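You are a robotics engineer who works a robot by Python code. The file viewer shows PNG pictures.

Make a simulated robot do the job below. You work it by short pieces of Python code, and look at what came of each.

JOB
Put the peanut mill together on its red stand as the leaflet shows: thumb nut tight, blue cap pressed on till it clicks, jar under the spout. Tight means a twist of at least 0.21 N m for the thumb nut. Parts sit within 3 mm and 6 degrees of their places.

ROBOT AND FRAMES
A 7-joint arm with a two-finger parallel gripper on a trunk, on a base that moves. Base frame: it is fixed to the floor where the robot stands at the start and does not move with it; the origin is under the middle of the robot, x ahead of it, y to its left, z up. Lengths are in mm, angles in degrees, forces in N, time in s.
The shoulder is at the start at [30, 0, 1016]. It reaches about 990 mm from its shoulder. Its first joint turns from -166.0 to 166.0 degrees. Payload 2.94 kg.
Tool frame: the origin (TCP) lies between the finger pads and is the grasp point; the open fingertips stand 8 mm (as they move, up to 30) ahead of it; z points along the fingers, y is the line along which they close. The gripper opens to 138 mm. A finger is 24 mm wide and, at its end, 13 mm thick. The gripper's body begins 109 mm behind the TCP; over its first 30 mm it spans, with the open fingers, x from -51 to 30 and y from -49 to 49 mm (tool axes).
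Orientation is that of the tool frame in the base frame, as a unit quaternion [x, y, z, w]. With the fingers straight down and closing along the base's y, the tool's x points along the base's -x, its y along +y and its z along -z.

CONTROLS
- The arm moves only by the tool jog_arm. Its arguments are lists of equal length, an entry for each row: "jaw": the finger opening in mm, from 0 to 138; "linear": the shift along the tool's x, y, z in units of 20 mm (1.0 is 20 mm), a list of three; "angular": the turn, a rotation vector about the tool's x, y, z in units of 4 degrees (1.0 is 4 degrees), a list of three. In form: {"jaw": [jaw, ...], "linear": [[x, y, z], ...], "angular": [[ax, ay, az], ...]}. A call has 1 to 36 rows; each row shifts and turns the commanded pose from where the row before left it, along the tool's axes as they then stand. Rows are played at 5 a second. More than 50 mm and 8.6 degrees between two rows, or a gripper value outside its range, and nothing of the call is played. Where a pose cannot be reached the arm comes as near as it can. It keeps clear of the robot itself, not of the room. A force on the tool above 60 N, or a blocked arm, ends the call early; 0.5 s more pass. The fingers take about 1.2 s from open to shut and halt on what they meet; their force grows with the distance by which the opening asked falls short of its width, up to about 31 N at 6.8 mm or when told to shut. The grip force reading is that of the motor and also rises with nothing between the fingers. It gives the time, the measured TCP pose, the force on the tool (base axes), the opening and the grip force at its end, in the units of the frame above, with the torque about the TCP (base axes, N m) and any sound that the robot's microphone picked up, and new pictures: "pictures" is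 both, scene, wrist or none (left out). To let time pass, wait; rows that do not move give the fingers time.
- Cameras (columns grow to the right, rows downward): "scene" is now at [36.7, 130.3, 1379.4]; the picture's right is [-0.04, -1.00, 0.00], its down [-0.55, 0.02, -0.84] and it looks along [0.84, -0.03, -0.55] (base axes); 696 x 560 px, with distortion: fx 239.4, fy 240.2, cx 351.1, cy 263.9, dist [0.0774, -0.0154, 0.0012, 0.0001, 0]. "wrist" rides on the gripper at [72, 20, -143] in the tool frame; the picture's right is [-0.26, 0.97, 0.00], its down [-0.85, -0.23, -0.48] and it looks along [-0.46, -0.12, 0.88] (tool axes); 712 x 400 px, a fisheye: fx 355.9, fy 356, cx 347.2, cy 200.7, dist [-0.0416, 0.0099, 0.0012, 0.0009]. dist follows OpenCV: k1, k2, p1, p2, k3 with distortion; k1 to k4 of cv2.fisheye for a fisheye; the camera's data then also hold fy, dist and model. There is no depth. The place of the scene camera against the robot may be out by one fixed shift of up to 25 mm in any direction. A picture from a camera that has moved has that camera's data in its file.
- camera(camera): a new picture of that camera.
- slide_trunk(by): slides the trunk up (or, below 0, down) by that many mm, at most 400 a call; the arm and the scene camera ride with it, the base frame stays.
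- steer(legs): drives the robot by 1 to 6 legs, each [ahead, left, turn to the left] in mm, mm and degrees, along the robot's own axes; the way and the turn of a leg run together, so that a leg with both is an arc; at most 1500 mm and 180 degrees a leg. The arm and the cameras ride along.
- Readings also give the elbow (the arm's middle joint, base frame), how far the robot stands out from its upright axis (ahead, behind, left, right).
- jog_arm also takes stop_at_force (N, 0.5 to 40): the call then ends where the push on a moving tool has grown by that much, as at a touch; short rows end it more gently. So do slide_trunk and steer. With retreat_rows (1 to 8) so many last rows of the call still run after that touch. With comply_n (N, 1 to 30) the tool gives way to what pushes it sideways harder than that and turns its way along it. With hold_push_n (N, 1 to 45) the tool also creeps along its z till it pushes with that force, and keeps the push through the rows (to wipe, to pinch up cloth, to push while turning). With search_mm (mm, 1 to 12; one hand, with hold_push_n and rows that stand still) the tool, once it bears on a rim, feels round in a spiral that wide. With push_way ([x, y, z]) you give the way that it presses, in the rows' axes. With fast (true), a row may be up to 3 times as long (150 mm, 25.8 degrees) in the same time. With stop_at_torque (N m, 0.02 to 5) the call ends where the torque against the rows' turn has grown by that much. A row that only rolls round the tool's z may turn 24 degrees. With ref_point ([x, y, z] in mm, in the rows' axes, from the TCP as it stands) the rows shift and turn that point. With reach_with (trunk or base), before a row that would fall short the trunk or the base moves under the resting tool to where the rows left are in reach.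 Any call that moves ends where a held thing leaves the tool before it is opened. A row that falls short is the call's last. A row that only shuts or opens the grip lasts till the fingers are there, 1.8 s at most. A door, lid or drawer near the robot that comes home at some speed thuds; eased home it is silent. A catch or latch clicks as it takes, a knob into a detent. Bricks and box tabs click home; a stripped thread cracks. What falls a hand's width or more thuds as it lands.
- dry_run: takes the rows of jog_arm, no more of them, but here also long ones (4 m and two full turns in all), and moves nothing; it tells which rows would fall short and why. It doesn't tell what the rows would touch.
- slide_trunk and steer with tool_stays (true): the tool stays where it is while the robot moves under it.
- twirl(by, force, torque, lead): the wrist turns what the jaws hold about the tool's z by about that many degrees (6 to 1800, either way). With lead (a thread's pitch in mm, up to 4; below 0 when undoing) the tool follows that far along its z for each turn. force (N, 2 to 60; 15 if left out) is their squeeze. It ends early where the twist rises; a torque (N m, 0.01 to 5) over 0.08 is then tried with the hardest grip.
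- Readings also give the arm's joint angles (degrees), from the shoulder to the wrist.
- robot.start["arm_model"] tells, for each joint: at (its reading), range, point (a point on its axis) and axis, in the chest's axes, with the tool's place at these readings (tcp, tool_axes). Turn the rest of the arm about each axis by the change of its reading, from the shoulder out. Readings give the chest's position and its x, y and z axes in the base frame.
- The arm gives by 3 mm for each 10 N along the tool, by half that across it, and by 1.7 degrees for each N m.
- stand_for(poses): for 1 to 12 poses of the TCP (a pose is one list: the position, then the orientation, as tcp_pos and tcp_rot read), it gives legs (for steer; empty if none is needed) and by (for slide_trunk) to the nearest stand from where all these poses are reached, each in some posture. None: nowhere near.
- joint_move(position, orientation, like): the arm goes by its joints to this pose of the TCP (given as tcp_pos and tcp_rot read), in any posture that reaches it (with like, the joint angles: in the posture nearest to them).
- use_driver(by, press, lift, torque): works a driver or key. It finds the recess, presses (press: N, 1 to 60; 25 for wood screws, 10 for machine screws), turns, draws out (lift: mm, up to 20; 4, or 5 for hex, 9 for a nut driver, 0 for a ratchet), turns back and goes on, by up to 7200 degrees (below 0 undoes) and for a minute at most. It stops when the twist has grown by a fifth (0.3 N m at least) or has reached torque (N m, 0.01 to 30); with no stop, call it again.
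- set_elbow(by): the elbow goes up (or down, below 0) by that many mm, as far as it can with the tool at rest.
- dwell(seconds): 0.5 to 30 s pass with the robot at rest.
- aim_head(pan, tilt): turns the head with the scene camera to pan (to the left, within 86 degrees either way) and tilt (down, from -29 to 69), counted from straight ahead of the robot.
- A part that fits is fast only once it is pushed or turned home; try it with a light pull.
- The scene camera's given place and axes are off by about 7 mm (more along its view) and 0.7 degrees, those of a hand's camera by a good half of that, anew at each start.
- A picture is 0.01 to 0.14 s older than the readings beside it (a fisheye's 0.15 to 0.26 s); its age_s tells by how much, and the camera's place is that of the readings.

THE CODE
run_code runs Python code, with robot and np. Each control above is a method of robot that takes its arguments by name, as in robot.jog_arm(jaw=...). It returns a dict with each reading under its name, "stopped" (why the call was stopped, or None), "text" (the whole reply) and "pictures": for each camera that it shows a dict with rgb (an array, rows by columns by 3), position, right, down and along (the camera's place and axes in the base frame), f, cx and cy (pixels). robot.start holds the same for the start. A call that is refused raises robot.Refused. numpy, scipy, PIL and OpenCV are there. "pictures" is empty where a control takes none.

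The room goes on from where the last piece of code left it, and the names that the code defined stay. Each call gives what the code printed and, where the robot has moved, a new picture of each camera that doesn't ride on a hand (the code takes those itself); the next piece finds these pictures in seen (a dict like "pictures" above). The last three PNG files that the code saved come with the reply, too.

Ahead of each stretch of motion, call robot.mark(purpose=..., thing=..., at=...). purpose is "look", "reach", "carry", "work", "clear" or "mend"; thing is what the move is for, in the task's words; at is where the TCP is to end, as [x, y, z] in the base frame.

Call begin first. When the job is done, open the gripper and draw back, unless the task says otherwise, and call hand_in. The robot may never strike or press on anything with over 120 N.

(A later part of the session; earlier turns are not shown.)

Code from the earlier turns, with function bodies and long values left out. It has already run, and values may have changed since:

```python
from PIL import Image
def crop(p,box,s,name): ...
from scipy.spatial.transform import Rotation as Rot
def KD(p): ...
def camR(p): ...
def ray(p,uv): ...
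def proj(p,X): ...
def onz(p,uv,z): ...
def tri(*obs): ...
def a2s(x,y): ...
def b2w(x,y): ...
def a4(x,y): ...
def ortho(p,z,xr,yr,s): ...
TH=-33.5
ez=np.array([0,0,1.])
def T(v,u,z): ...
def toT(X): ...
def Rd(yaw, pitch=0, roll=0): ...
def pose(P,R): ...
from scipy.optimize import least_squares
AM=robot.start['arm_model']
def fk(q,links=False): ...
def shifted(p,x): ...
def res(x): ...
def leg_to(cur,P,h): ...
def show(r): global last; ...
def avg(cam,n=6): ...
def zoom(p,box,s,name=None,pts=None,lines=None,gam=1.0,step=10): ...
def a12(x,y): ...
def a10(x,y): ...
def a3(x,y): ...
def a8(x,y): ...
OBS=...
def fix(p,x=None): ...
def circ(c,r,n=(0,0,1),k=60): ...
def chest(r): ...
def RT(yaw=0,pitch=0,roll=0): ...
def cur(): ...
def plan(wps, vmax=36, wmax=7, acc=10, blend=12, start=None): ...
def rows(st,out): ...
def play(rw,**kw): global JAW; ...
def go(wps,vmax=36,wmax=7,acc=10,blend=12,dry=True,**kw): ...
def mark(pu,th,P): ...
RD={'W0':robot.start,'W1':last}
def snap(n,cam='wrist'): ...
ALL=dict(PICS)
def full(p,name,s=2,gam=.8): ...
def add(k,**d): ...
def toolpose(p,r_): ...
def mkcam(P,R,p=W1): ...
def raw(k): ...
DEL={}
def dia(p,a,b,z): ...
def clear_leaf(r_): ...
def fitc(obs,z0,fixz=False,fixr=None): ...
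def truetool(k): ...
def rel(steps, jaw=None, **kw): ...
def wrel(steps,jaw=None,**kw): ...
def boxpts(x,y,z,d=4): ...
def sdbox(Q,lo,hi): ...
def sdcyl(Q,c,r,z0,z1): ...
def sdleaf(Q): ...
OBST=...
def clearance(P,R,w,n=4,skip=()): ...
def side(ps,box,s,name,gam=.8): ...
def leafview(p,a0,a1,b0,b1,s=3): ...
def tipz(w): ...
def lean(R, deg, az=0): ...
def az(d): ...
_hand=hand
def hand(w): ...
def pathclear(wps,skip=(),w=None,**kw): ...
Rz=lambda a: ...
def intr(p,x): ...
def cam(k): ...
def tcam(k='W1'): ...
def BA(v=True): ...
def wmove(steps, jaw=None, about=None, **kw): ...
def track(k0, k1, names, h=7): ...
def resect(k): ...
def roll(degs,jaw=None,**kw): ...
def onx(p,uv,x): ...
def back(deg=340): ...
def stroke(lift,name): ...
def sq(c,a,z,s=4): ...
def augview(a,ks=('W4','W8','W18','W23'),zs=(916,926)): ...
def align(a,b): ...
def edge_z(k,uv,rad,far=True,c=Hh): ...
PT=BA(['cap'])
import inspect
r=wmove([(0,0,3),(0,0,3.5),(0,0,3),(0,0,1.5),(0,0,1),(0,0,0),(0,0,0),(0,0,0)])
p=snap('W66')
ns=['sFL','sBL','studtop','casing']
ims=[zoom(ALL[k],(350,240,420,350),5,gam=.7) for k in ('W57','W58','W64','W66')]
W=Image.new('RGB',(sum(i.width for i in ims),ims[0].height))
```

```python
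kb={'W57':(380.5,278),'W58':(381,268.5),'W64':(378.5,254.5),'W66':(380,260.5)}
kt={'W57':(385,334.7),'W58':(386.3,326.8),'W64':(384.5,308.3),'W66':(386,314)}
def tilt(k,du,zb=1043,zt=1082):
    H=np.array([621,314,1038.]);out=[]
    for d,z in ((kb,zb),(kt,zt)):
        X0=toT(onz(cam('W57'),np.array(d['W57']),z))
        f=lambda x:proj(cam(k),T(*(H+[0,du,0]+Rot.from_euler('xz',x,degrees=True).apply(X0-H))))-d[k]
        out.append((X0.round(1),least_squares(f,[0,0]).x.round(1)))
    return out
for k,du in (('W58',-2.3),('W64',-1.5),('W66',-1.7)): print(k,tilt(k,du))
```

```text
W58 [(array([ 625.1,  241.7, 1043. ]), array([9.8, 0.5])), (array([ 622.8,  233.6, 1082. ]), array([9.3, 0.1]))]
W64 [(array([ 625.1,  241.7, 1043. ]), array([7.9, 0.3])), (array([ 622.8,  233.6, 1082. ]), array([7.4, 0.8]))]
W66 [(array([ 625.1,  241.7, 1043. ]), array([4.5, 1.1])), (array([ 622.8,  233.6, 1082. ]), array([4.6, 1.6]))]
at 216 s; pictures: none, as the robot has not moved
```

```python
HELD=None
P,R=cur()
mark('clear','blue cap',T(621,335,1150))
r=wmove([(0,0,0),(0,0,6),(0,2,16),(0,6,24),(0,8,20),(0,6,8)],jaw=[40,42,46,52,58,62])
p=snap('W67');full(p,'a.png')
s=snap('S67','scene');zoom(s,(435,260,525,345),10,'b.png',gam=.8)
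```

```text
stop: None | vuz [ 620.32  334.31 1150.2 ] ypr [-89.53   0.05  -0.16] F [ 0.25 -0.19 -0.2 ] M [ 0.05 -0.02  0.  ] w 62.6 0.1 q [15.1, 28.1, -10.8, 75.2, 5.1, 77.2, 63.6]
   joints allow a turn about the tool's z of [120.0, -270.0]
at 218 s; pictures: scene, a.png, b.png
```

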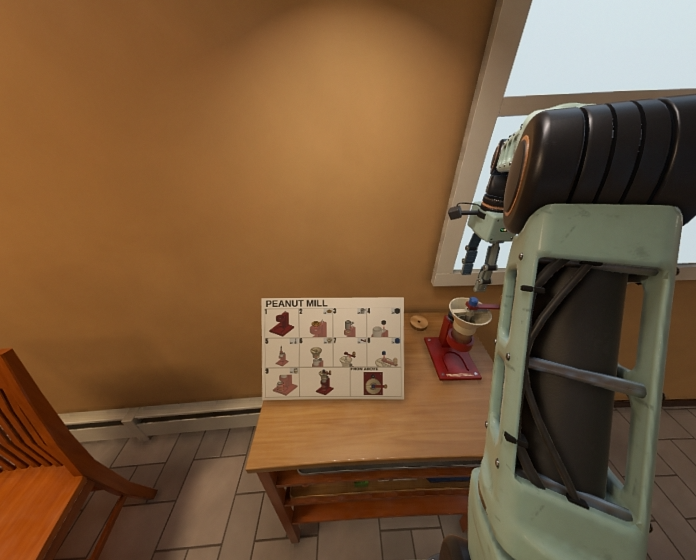

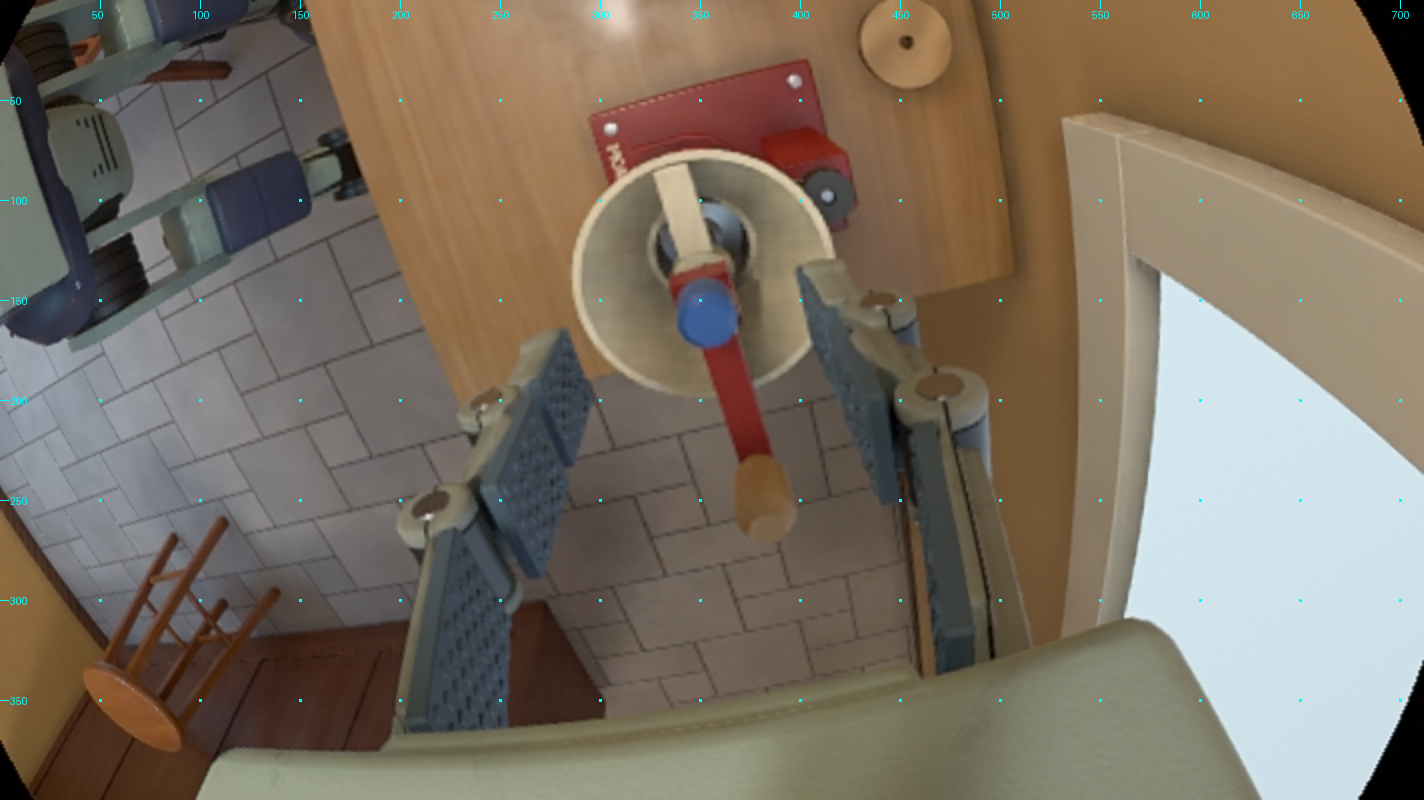

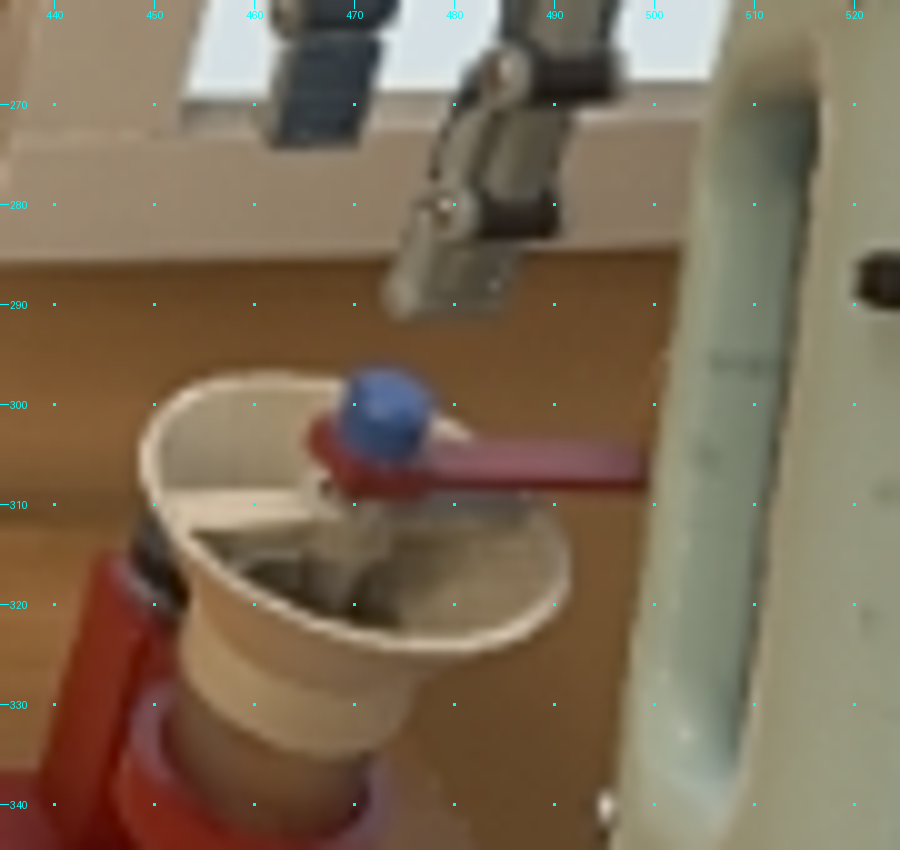

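```python
add('W67',sFL=b2w(610,129),sBL=b2w(795,81),studtop=b2w(828,196),casing=b2w(1062,119));resect('W67')
zoom(ALL['W67'],(325,120,410,280),6,'a.png',gam=.7)
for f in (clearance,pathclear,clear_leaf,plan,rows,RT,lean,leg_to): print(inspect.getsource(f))
print(OBST.keys())
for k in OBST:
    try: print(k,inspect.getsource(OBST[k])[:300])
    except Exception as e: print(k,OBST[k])
print({n:list(OBS[n]) for n in OBS if 'jar' in n.lower()}, {n:toT(PT[n]) for n in PT})
```

```text
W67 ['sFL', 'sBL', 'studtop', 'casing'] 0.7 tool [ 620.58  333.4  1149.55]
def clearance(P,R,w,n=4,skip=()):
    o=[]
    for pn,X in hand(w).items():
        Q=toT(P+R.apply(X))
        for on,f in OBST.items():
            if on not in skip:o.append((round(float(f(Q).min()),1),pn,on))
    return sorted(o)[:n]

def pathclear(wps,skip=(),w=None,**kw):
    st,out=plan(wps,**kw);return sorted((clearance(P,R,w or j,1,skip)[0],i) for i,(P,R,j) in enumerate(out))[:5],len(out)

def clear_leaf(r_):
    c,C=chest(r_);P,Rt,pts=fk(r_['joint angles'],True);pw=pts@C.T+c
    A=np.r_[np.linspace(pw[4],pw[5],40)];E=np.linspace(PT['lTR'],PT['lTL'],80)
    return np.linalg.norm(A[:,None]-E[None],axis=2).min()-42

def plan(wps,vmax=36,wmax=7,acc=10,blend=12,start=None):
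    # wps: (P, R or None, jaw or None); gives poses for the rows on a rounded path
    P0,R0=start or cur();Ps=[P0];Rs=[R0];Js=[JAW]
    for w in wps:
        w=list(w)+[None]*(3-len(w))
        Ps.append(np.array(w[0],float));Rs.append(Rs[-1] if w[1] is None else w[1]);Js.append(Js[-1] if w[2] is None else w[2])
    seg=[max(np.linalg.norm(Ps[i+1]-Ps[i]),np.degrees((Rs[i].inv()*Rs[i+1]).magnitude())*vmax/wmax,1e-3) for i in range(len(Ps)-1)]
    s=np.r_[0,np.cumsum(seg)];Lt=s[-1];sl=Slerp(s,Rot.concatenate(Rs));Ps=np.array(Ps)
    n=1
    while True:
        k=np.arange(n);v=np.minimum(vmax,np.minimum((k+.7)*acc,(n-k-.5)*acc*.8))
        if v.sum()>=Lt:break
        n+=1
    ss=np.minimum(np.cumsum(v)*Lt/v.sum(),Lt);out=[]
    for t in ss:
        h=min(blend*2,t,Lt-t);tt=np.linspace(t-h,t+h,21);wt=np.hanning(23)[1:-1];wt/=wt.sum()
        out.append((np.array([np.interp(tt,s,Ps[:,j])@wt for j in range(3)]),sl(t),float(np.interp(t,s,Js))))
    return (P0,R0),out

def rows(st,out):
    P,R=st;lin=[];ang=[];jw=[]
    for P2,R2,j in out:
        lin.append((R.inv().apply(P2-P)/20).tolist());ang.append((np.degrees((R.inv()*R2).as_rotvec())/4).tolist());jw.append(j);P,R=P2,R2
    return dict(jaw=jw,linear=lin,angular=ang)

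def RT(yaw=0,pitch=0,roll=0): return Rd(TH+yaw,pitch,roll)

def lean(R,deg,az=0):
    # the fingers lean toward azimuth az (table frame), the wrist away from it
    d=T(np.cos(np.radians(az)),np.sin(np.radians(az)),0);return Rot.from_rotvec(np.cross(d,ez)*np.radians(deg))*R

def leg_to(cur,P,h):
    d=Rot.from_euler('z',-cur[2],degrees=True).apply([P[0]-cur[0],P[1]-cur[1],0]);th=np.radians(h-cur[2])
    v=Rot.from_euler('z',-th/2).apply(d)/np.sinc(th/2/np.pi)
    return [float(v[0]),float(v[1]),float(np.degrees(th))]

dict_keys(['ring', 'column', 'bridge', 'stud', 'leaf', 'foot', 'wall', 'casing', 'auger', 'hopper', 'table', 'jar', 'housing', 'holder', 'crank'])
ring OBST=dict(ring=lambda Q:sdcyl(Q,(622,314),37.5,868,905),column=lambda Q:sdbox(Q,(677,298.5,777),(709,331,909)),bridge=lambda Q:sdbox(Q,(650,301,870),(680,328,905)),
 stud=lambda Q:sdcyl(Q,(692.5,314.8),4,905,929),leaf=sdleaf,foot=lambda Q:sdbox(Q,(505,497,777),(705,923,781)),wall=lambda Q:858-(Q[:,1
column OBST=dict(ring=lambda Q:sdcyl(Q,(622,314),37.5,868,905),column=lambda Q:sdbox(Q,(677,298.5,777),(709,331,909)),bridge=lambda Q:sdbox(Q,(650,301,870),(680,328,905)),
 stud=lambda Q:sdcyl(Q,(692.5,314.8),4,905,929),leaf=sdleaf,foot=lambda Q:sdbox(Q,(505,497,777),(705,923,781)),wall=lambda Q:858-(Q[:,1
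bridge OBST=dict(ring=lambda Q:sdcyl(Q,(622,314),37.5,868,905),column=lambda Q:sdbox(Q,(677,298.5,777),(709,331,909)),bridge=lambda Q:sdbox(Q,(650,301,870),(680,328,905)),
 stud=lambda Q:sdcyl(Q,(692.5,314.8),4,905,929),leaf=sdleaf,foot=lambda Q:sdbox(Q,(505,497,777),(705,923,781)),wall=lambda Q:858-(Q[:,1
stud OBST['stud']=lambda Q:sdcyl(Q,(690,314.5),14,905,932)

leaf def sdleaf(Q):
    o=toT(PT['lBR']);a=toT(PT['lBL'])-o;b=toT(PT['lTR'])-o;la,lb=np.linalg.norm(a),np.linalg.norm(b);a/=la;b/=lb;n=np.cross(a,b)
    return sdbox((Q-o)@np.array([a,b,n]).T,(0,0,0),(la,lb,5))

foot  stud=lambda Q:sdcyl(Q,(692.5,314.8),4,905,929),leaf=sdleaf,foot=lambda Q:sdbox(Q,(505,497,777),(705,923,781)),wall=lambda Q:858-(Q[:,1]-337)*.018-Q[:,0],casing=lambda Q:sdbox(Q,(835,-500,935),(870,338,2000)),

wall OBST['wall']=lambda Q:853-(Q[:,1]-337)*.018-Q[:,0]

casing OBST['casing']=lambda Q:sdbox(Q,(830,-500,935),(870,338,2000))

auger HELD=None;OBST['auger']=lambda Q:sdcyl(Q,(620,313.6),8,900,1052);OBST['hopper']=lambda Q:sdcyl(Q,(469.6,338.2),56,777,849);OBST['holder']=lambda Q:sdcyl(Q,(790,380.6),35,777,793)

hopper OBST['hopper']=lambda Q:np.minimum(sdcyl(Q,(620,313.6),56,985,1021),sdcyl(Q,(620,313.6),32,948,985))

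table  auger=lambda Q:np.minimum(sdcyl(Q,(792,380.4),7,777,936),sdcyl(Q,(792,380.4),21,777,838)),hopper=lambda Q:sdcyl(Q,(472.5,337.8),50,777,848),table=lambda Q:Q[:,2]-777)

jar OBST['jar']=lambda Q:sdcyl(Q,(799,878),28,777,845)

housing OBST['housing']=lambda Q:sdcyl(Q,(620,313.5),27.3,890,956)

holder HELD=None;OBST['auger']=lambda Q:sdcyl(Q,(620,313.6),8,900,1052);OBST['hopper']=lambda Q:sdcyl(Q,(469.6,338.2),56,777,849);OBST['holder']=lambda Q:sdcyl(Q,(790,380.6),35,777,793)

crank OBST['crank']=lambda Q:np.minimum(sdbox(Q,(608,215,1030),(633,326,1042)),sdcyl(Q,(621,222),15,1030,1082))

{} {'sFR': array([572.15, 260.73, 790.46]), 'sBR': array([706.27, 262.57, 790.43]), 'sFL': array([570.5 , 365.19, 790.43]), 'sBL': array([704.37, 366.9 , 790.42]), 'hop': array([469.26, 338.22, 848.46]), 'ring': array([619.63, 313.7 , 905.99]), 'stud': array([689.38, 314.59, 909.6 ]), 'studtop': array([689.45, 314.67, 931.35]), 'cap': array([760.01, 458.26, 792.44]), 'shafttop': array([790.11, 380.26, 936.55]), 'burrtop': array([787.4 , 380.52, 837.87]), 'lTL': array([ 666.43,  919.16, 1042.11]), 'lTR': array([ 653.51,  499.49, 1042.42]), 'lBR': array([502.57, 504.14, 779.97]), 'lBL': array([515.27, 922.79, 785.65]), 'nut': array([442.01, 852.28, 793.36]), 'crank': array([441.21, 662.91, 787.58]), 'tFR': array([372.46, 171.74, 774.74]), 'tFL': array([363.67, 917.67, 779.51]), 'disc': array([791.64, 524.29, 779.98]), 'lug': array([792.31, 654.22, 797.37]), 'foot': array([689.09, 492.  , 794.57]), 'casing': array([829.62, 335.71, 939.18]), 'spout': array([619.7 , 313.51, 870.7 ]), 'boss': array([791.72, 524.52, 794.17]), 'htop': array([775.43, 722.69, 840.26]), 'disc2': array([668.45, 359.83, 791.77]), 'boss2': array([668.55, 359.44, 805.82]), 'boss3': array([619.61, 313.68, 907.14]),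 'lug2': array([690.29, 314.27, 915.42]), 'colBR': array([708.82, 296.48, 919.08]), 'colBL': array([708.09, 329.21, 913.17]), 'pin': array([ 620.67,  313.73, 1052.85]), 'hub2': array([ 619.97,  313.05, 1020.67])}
at 218 s; pictures: a.png
```

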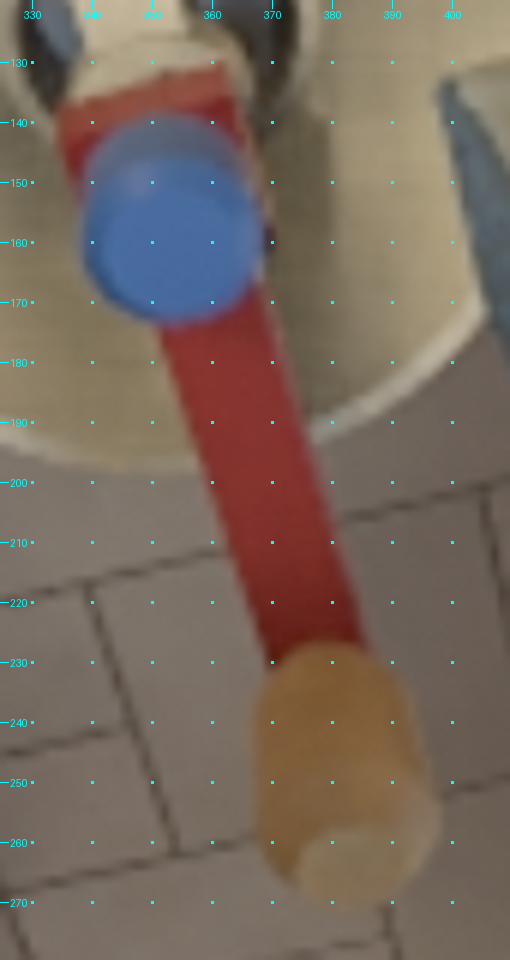

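```python
kb['W67']=(379.5,226.5);kt['W67']=(383.7,264)
print(tilt('W67',-1.7),toT(onz(cam('W67'),np.array([353.8,162]),1057)))
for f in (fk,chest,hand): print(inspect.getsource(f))
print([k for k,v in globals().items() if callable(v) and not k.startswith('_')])
print(robot.start['arm_model'])
J=T(798,877,812)
for k in ALL:
    if k[0]=='W':
        try:
            c=cam(k);uv=proj(c,J)
            if 0<uv[0]<712 and 0<uv[1]<330: print(k,uv.round(),toT(c['position']).round(),round(np.linalg.norm(c['position']-J)),k in DEL)
        except Exception as e: print(k,e)
```

```text
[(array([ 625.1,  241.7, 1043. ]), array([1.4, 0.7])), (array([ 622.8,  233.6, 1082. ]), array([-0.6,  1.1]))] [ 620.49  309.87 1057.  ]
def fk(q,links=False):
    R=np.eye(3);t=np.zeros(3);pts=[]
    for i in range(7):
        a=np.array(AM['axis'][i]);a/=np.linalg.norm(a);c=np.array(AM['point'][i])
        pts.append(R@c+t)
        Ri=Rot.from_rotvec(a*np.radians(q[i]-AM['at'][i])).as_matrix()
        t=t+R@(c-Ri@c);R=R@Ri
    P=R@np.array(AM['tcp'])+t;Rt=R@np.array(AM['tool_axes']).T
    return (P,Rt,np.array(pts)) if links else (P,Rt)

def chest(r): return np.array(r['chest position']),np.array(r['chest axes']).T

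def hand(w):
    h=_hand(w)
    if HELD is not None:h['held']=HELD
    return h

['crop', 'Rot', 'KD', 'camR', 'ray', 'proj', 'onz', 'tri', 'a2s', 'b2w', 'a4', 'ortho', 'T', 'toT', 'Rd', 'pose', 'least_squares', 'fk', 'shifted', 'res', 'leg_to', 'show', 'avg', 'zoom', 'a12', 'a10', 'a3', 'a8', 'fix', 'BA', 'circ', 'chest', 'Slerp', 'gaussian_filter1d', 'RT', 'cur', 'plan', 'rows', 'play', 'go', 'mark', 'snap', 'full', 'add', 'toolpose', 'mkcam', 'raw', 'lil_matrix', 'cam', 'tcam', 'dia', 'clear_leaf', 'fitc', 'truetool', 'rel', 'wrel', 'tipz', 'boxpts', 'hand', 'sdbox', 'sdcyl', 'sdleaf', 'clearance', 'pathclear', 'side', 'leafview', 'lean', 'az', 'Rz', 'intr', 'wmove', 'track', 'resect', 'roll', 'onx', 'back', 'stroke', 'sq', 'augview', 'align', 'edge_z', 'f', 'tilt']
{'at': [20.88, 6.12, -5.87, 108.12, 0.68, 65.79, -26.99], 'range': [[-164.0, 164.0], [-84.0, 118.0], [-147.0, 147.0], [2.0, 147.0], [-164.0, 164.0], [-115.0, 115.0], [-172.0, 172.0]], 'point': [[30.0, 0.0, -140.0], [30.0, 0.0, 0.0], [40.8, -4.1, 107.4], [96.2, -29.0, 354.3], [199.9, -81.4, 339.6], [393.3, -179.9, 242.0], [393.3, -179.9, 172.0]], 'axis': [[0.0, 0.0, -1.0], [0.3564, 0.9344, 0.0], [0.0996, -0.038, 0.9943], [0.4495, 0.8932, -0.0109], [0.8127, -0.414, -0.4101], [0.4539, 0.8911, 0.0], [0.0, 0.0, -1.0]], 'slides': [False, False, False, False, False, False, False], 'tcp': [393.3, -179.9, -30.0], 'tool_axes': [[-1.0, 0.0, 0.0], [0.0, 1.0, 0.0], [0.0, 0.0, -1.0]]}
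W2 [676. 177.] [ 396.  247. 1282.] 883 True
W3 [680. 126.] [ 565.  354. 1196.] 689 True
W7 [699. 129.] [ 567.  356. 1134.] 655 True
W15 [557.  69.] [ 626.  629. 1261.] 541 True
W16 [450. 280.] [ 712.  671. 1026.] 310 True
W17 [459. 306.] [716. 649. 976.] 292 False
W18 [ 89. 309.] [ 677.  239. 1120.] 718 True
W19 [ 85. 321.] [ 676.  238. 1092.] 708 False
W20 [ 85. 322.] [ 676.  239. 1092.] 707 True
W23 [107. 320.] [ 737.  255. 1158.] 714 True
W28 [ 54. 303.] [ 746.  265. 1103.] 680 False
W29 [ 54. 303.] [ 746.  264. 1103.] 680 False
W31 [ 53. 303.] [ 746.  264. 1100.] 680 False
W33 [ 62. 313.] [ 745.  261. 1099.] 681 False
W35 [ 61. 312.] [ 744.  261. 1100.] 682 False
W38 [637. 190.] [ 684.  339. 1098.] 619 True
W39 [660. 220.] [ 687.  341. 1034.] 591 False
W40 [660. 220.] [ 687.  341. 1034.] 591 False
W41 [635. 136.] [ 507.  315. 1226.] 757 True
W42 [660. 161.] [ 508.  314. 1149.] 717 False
at 218 s; pictures: none, as the robot has not moved
```

```python
full(ALL['W16'],'a.png');full(ALL['W15'],'b.png');full(ALL['W39'],'c.png')
print(AM is robot.start['arm_model'],AM['tcp'],AM['point'][5])
c,C=chest(last);P,Rt,pts=fk(last['joint angles'],True);print(toT(P@C.T+c),toT(pts@C.T+c),toT(last['tcp_pos']),toT(last['elbow']))
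```

```text
True [393.3, -179.9, -30.0] [393.3, -179.9, 242.0]
[ 620.91  335.02 1150.99] [[ 115.55  543.24 1025.8 ]
 [ 115.56  543.22 1165.8 ]
 [ 164.7   529.9  1261.06]
 [ 306.11  484.84 1467.5 ]
 [ 412.49  436.61 1475.87]
 [ 621.23  335.3  1422.99]
 [ 621.14  335.23 1352.99]] [ 620.32  334.31 1150.2 ] [ 305.7   486.79 1468.3 ]
at 218 s; pictures: a.png, b.png, c.png
```

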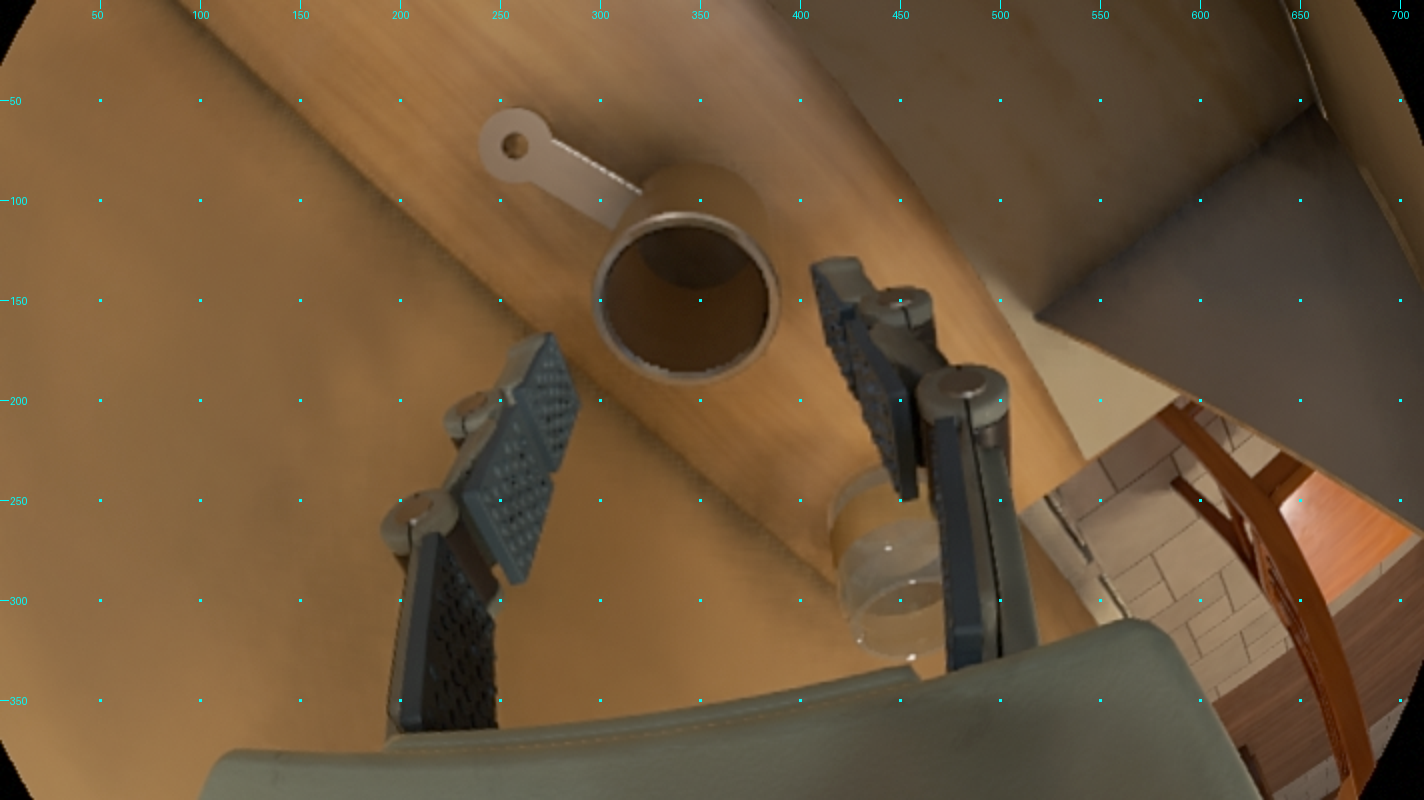

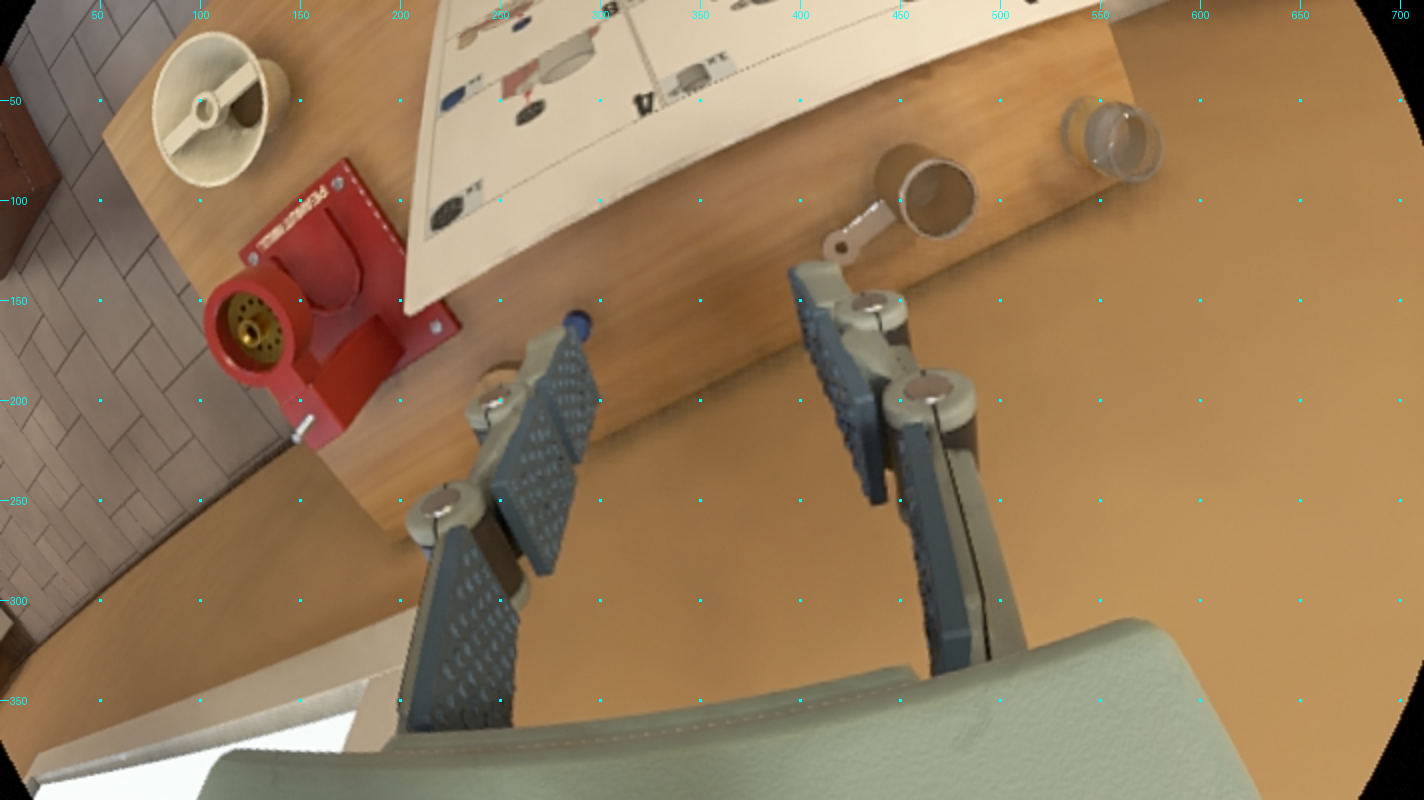

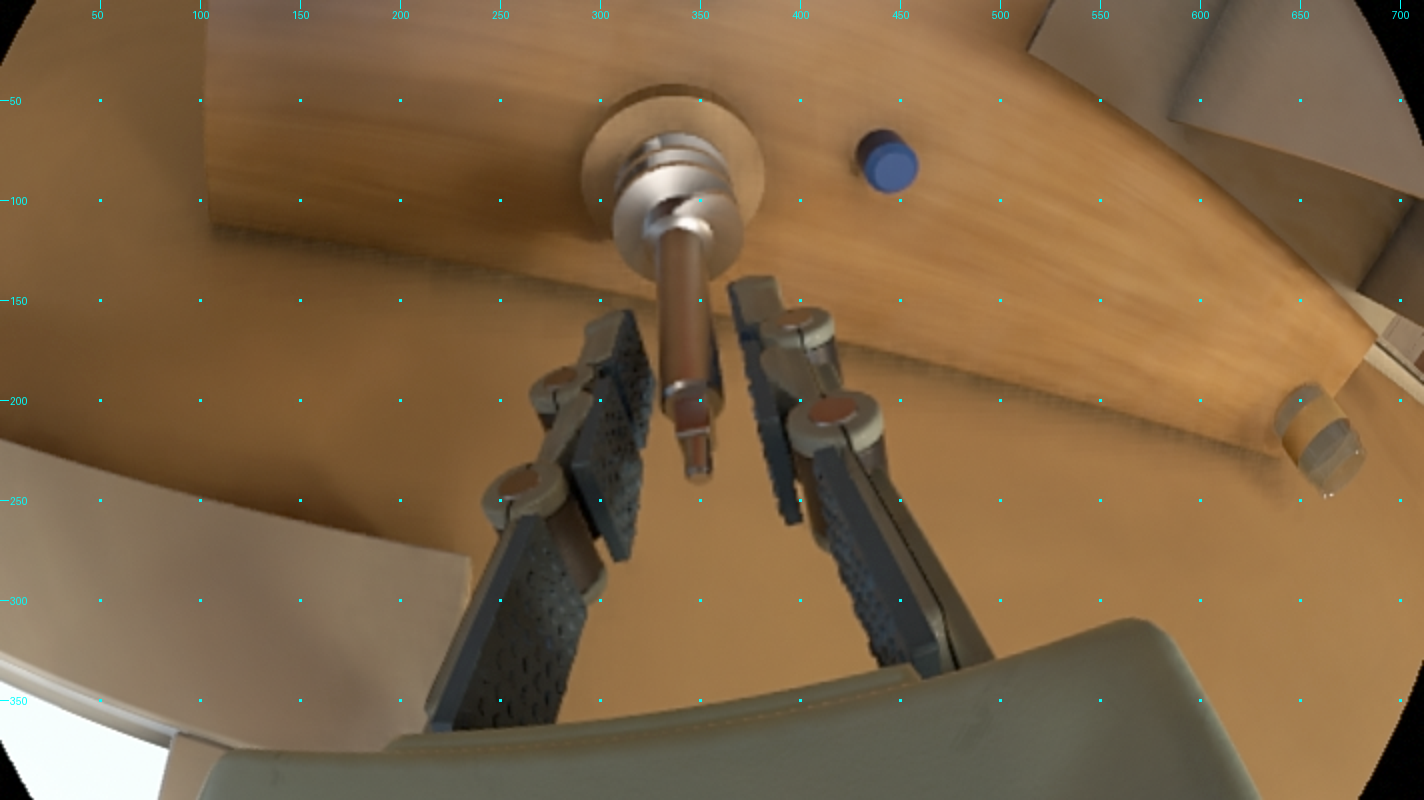

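```python
print(tipz(55),tipz(66),tipz(75))
for k in ('W15','W16','W17'):
    r_=RD[k];R=Rot.from_quat(r_['tcp_rot']);e=(Rot.from_euler('z',-TH,degrees=True)*R*Rot.from_quat([0,1,0,0]).inv()).as_euler('ZYX',degrees=True)
    print(k,toT(r_['tcp_pos']),e*[1,-1,1],r_['joint angles'],clearance(np.array(r_['tcp_pos']),R,r_['grip_width'],3),clear_leaf(r_),r_['chest position'][2])
SH=T(115.5,543.2,1165.8)
E=np.linspace(PT['lTR'],PT['lTL'],80)
def armclear(P,R,SH=SH):
    W=P+R.apply([0,0,-272]);d=np.linalg.norm(W-SH);e=(W-SH)/d
    a=(361.6**2-351.6**2+d*d)/(2*d);h=np.sqrt(max(361.6**2-a*a,0));up=ez-e*e[2];up/=np.linalg.norm(up);El=SH+a*e+h*up
    A=np.linspace(El,W,60)
    return round(d),round(np.linalg.norm(A[:,None]-E[None],axis=2).min()-42)
def jarpose(yaw,al,G,s=18,x=0):
    R=RT(yaw,al);return G-R.apply([x,0,s]),R
for yaw in (15,25,35,45):
    for al in (13,16,20,24):
        P,R=jarpose(yaw,al,T(798,877,822))
        print(yaw,al,armclear(P,R),clearance(P,R,66,3,skip=('jar',)))
zoom(ALL['W16'],(400,215,520,340),8,'a.png',gam=.8,lines=[proj(cam('W16'),circ(T(798,877,z),rr)) for z,rr in ((780,27.5),(844,25))]+[proj(cam('W16'),np.array([T(853-(u-337)*.018,u,779) for u in range(760,930,10)]))])
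zoom(ALL['W15'],(510,30,600,110),10,'b.png',gam=.8,lines=[proj(cam('W15'),circ(T(798,877,z),rr)) for z,rr in ((780,27.5),(844,25))]+[proj(cam('W15'),np.array([T(853-(u-337)*.018,u,779) for u in range(760,930,10)]))])
```

```text
32.22261877600438 31.12986823625947 29.864855046361157
W15 [ 693.08  596.89 1114.2 ] [-13.27  -0.15   0.06] [-8.8, 34.8, -6.0, 69.9, 3.7, 75.4, 16.0] [(43.0, 'f-', 'leaf'), (49.9, 'f+', 'leaf'), (93.3, 'body', 'wall')] 305.2000186709056 1166.2
W16 [775.61 725.14 882.8 ] [62.19  2.01 -3.71] [-12.6, 65.2, 7.6, 52.8, -9.4, 58.5, -42.0] [(11.1, 'body', 'wall'), (12.0, 'f-', 'wall'), (19.0, 'cam', 'leaf')] 101.74153199147716 1165.8
W17 [776.34 719.87 839.  ] [61.79  6.9   0.15] [-8.0, 69.4, 11.3, 52.6, -6.4, 54.2, -46.9] [(8.4, 'body', 'wall'), (18.6, 'f-', 'wall'), (28.4, 'f-', 'table')] 69.78349272749978 1165.8
15 13 (699, 40) [(10.8, 'cam', 'leaf'), (12.9, 'body', 'wall'), (19.9, 'f-', 'wall')]
15 16 (685, 35) [(7.3, 'cam', 'leaf'), (18.2, 'wrist', 'leaf'), (19.5, 'f-', 'wall')]
15 20 (667, 22) [(2.4, 'wrist', 'leaf'), (3.5, 'cam', 'leaf'), (18.9, 'f-', 'wall')]
15 24 (649, 7) [(-1.5, 'wrist', 'leaf'), (0.7, 'cam', 'leaf'), (18.4, 'f-', 'wall')]
25 13 (697, 42) [(6.1, 'body', 'wall'), (11.4, 'f-', 'wall'), (12.6, 'cam', 'leaf')]
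25 16 (683, 37) [(9.6, 'cam', 'leaf'), (12.1, 'f-', 'wall'), (12.6, 'body', 'wall')]
25 20 (664, 26) [(6.4, 'cam', 'leaf'), (7.0, 'wrist', 'leaf'), (12.2, 'f-', 'wall')]
25 24 (647, 11) [(-2.1, 'wrist', 'leaf'), (4.1, 'cam', 'leaf'), (11.7, 'f-', 'wall')]
35 13 (698, 43) [(0.4, 'body', 'wall'), (3.9, 'f-', 'wall'), (18.2, 'cam', 'leaf')]
35 16 (684, 40) [(4.5, 'f-', 'wall'), (6.3, 'body', 'wall'), (15.8, 'cam', 'leaf')]
35 20 (666, 30) [(5.4, 'f-', 'wall'), (13.5, 'cam', 'leaf'), (14.2, 'body', 'wall')]
35 24 (648, 17) [(0.4, 'wrist', 'leaf'), (6.1, 'f-', 'wall'), (12.1, 'cam', 'leaf')]
45 13 (701, 44) [(-4.0, 'body', 'wall'), (-2.4, 'f-', 'wall'), (27.4, 'cam', 'leaf')]
45 16 (688, 42) [(-1.8, 'f-', 'wall'), (1.2, 'body', 'wall'), (25.9, 'cam', 'leaf')]
45 20 (671, 35) [(-1.1, 'f-', 'wall'), (8.0, 'body', 'wall'), (23.9, 'wrist', 'leaf')]
45 24 (654, 24) [(-0.3, 'f-', 'wall'), (11.1, 'wrist', 'leaf'), (14.9, 'body', 'wall')]
at 218 s; pictures: a.png, b.png
```

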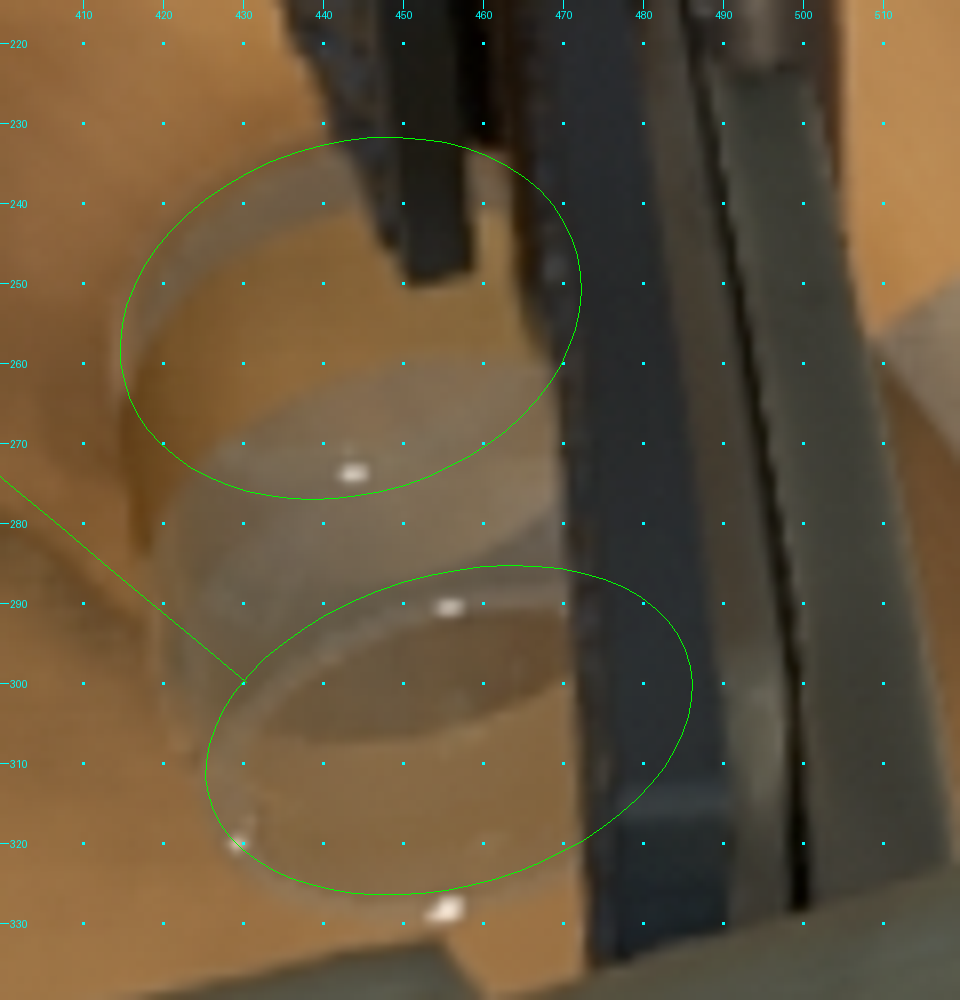

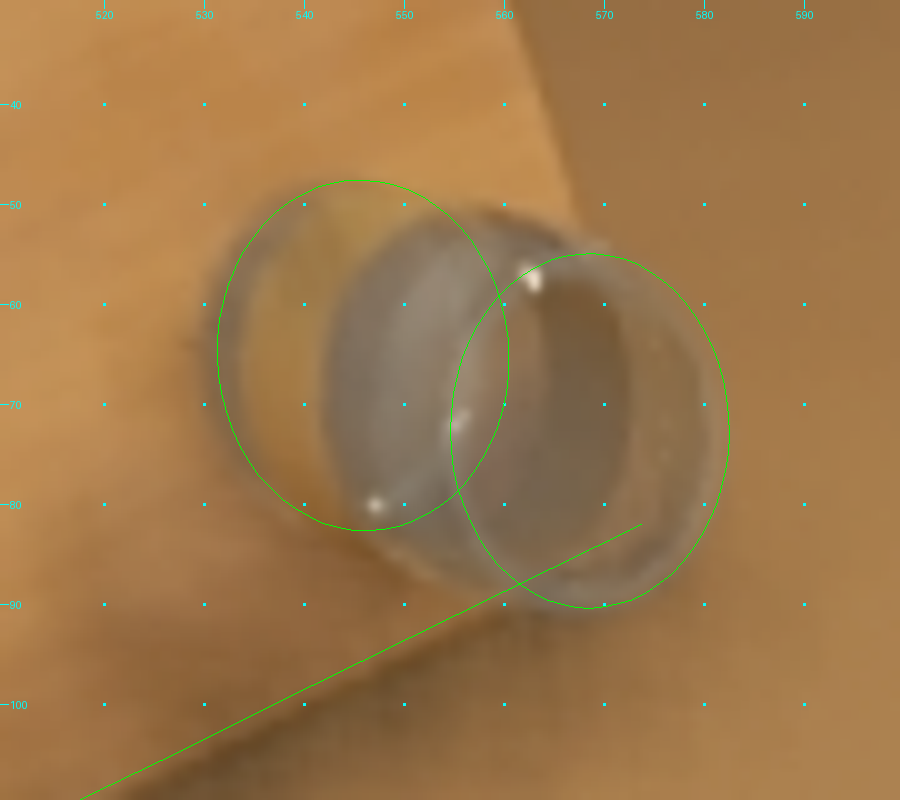

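```python
from scipy.spatial import ConvexHull
print([k for k in ALL if k[0]=='S'])
def overlay(k,name,sc=7):
    r_=RD[k];P=np.array(r_['tcp_pos']);R=Rot.from_quat(r_['tcp_rot']);c=cam(k);L=[]
    for pn,X in _hand(r_['grip_width']).items():
        uv=proj(c,P+R.apply(X));h=ConvexHull(uv).vertices;L.append(uv[np.r_[h,h[0]]])
    A=np.concatenate(L);lo=A.min(0)-15;hi=A.max(0)+15
    zoom(ALL[k],(lo[0],lo[1]-10,hi[0],hi[1]),sc,name,lines=L,gam=.7,step=20)
overlay('S67','a.png')
for k in ALL:
    if k[0]=='S' and k in RD: print(k,toT(RD[k]['tcp_pos']))
```

```text
['S0', 'S1', 'S2', 'S3', 'S7', 'S8', 'S12', 'S15', 'S18', 'S21', 'S23', 'S38', 'S41', 'S42', 'S43', 'S45', 'S47', 'S64', 'S67']
S2 [ 469.61  225.2  1134.7 ]
S3 [ 644.48  334.23 1052.3 ]
S7 [652.09 336.87 994.4 ]
S8 [672.57 365.9  840.4 ]
S12 [620.07 316.4  955.7 ]
S15 [ 693.08  596.89 1114.2 ]
S18 [619.12 313.49 981.8 ]
S21 [442.16 853.89 855.7 ]
S23 [ 688.68  315.64 1010.5 ]
S38 [787.3  379.72 972.4 ]
S41 [ 616.87  312.72 1101.  ]
S42 [ 619.17  313.05 1024.6 ]
S43 [469.65 337.84 897.2 ]
S45 [ 619.4   315.24 1149.4 ]
S47 [ 620.33  312.02 1033.9 ]
S64 [ 621.15  314.23 1079.3 ]
S67 [ 620.32  334.31 1150.2 ]
at 218 s; pictures: a.png
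```

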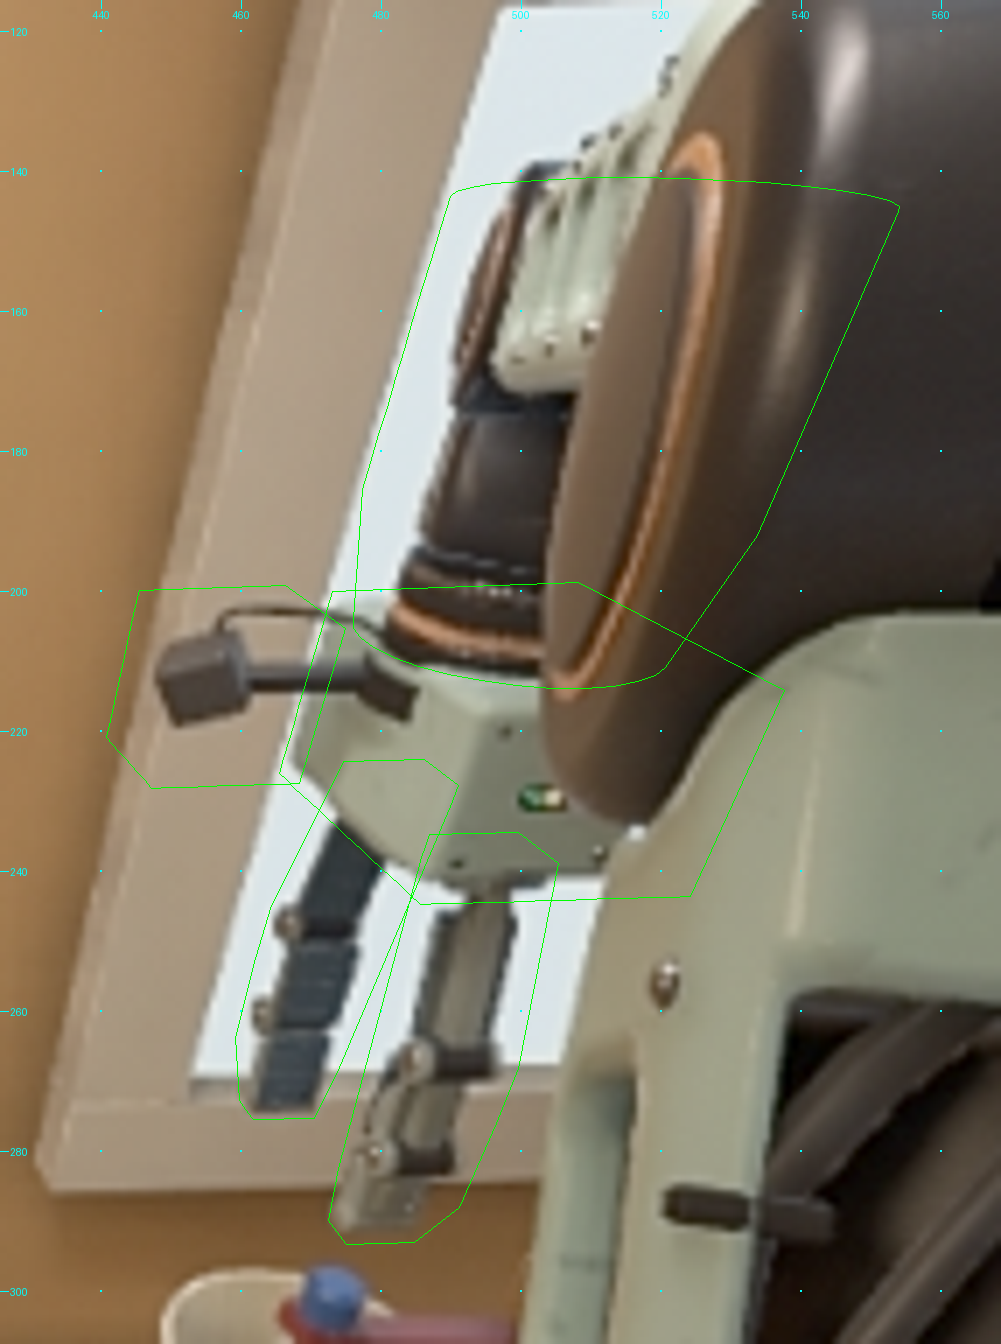

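```python
_hand0=_hand
tc=tcam('W67');CR=camR(tc)
def _hand(w):
    h=_hand0(w)
    h['cam']=np.r_[boxpts((-14,14),(-12,12),(-22,0),4)@CR.T+[72,20,-143],boxpts((60,76),(12,22),(-165,-174),4)]
    h['wrist']=np.concatenate([circ([0,0,z],39 if z>-235 else 48,k=30) for z in np.arange(-175,-310,-8)])
    return h
overlay('S67','a.png',5);overlay('S21','b.png',7);overlay('S15','c.png',6)
```

```text
at 218 s; pictures: a.png, b.png, c.png
```

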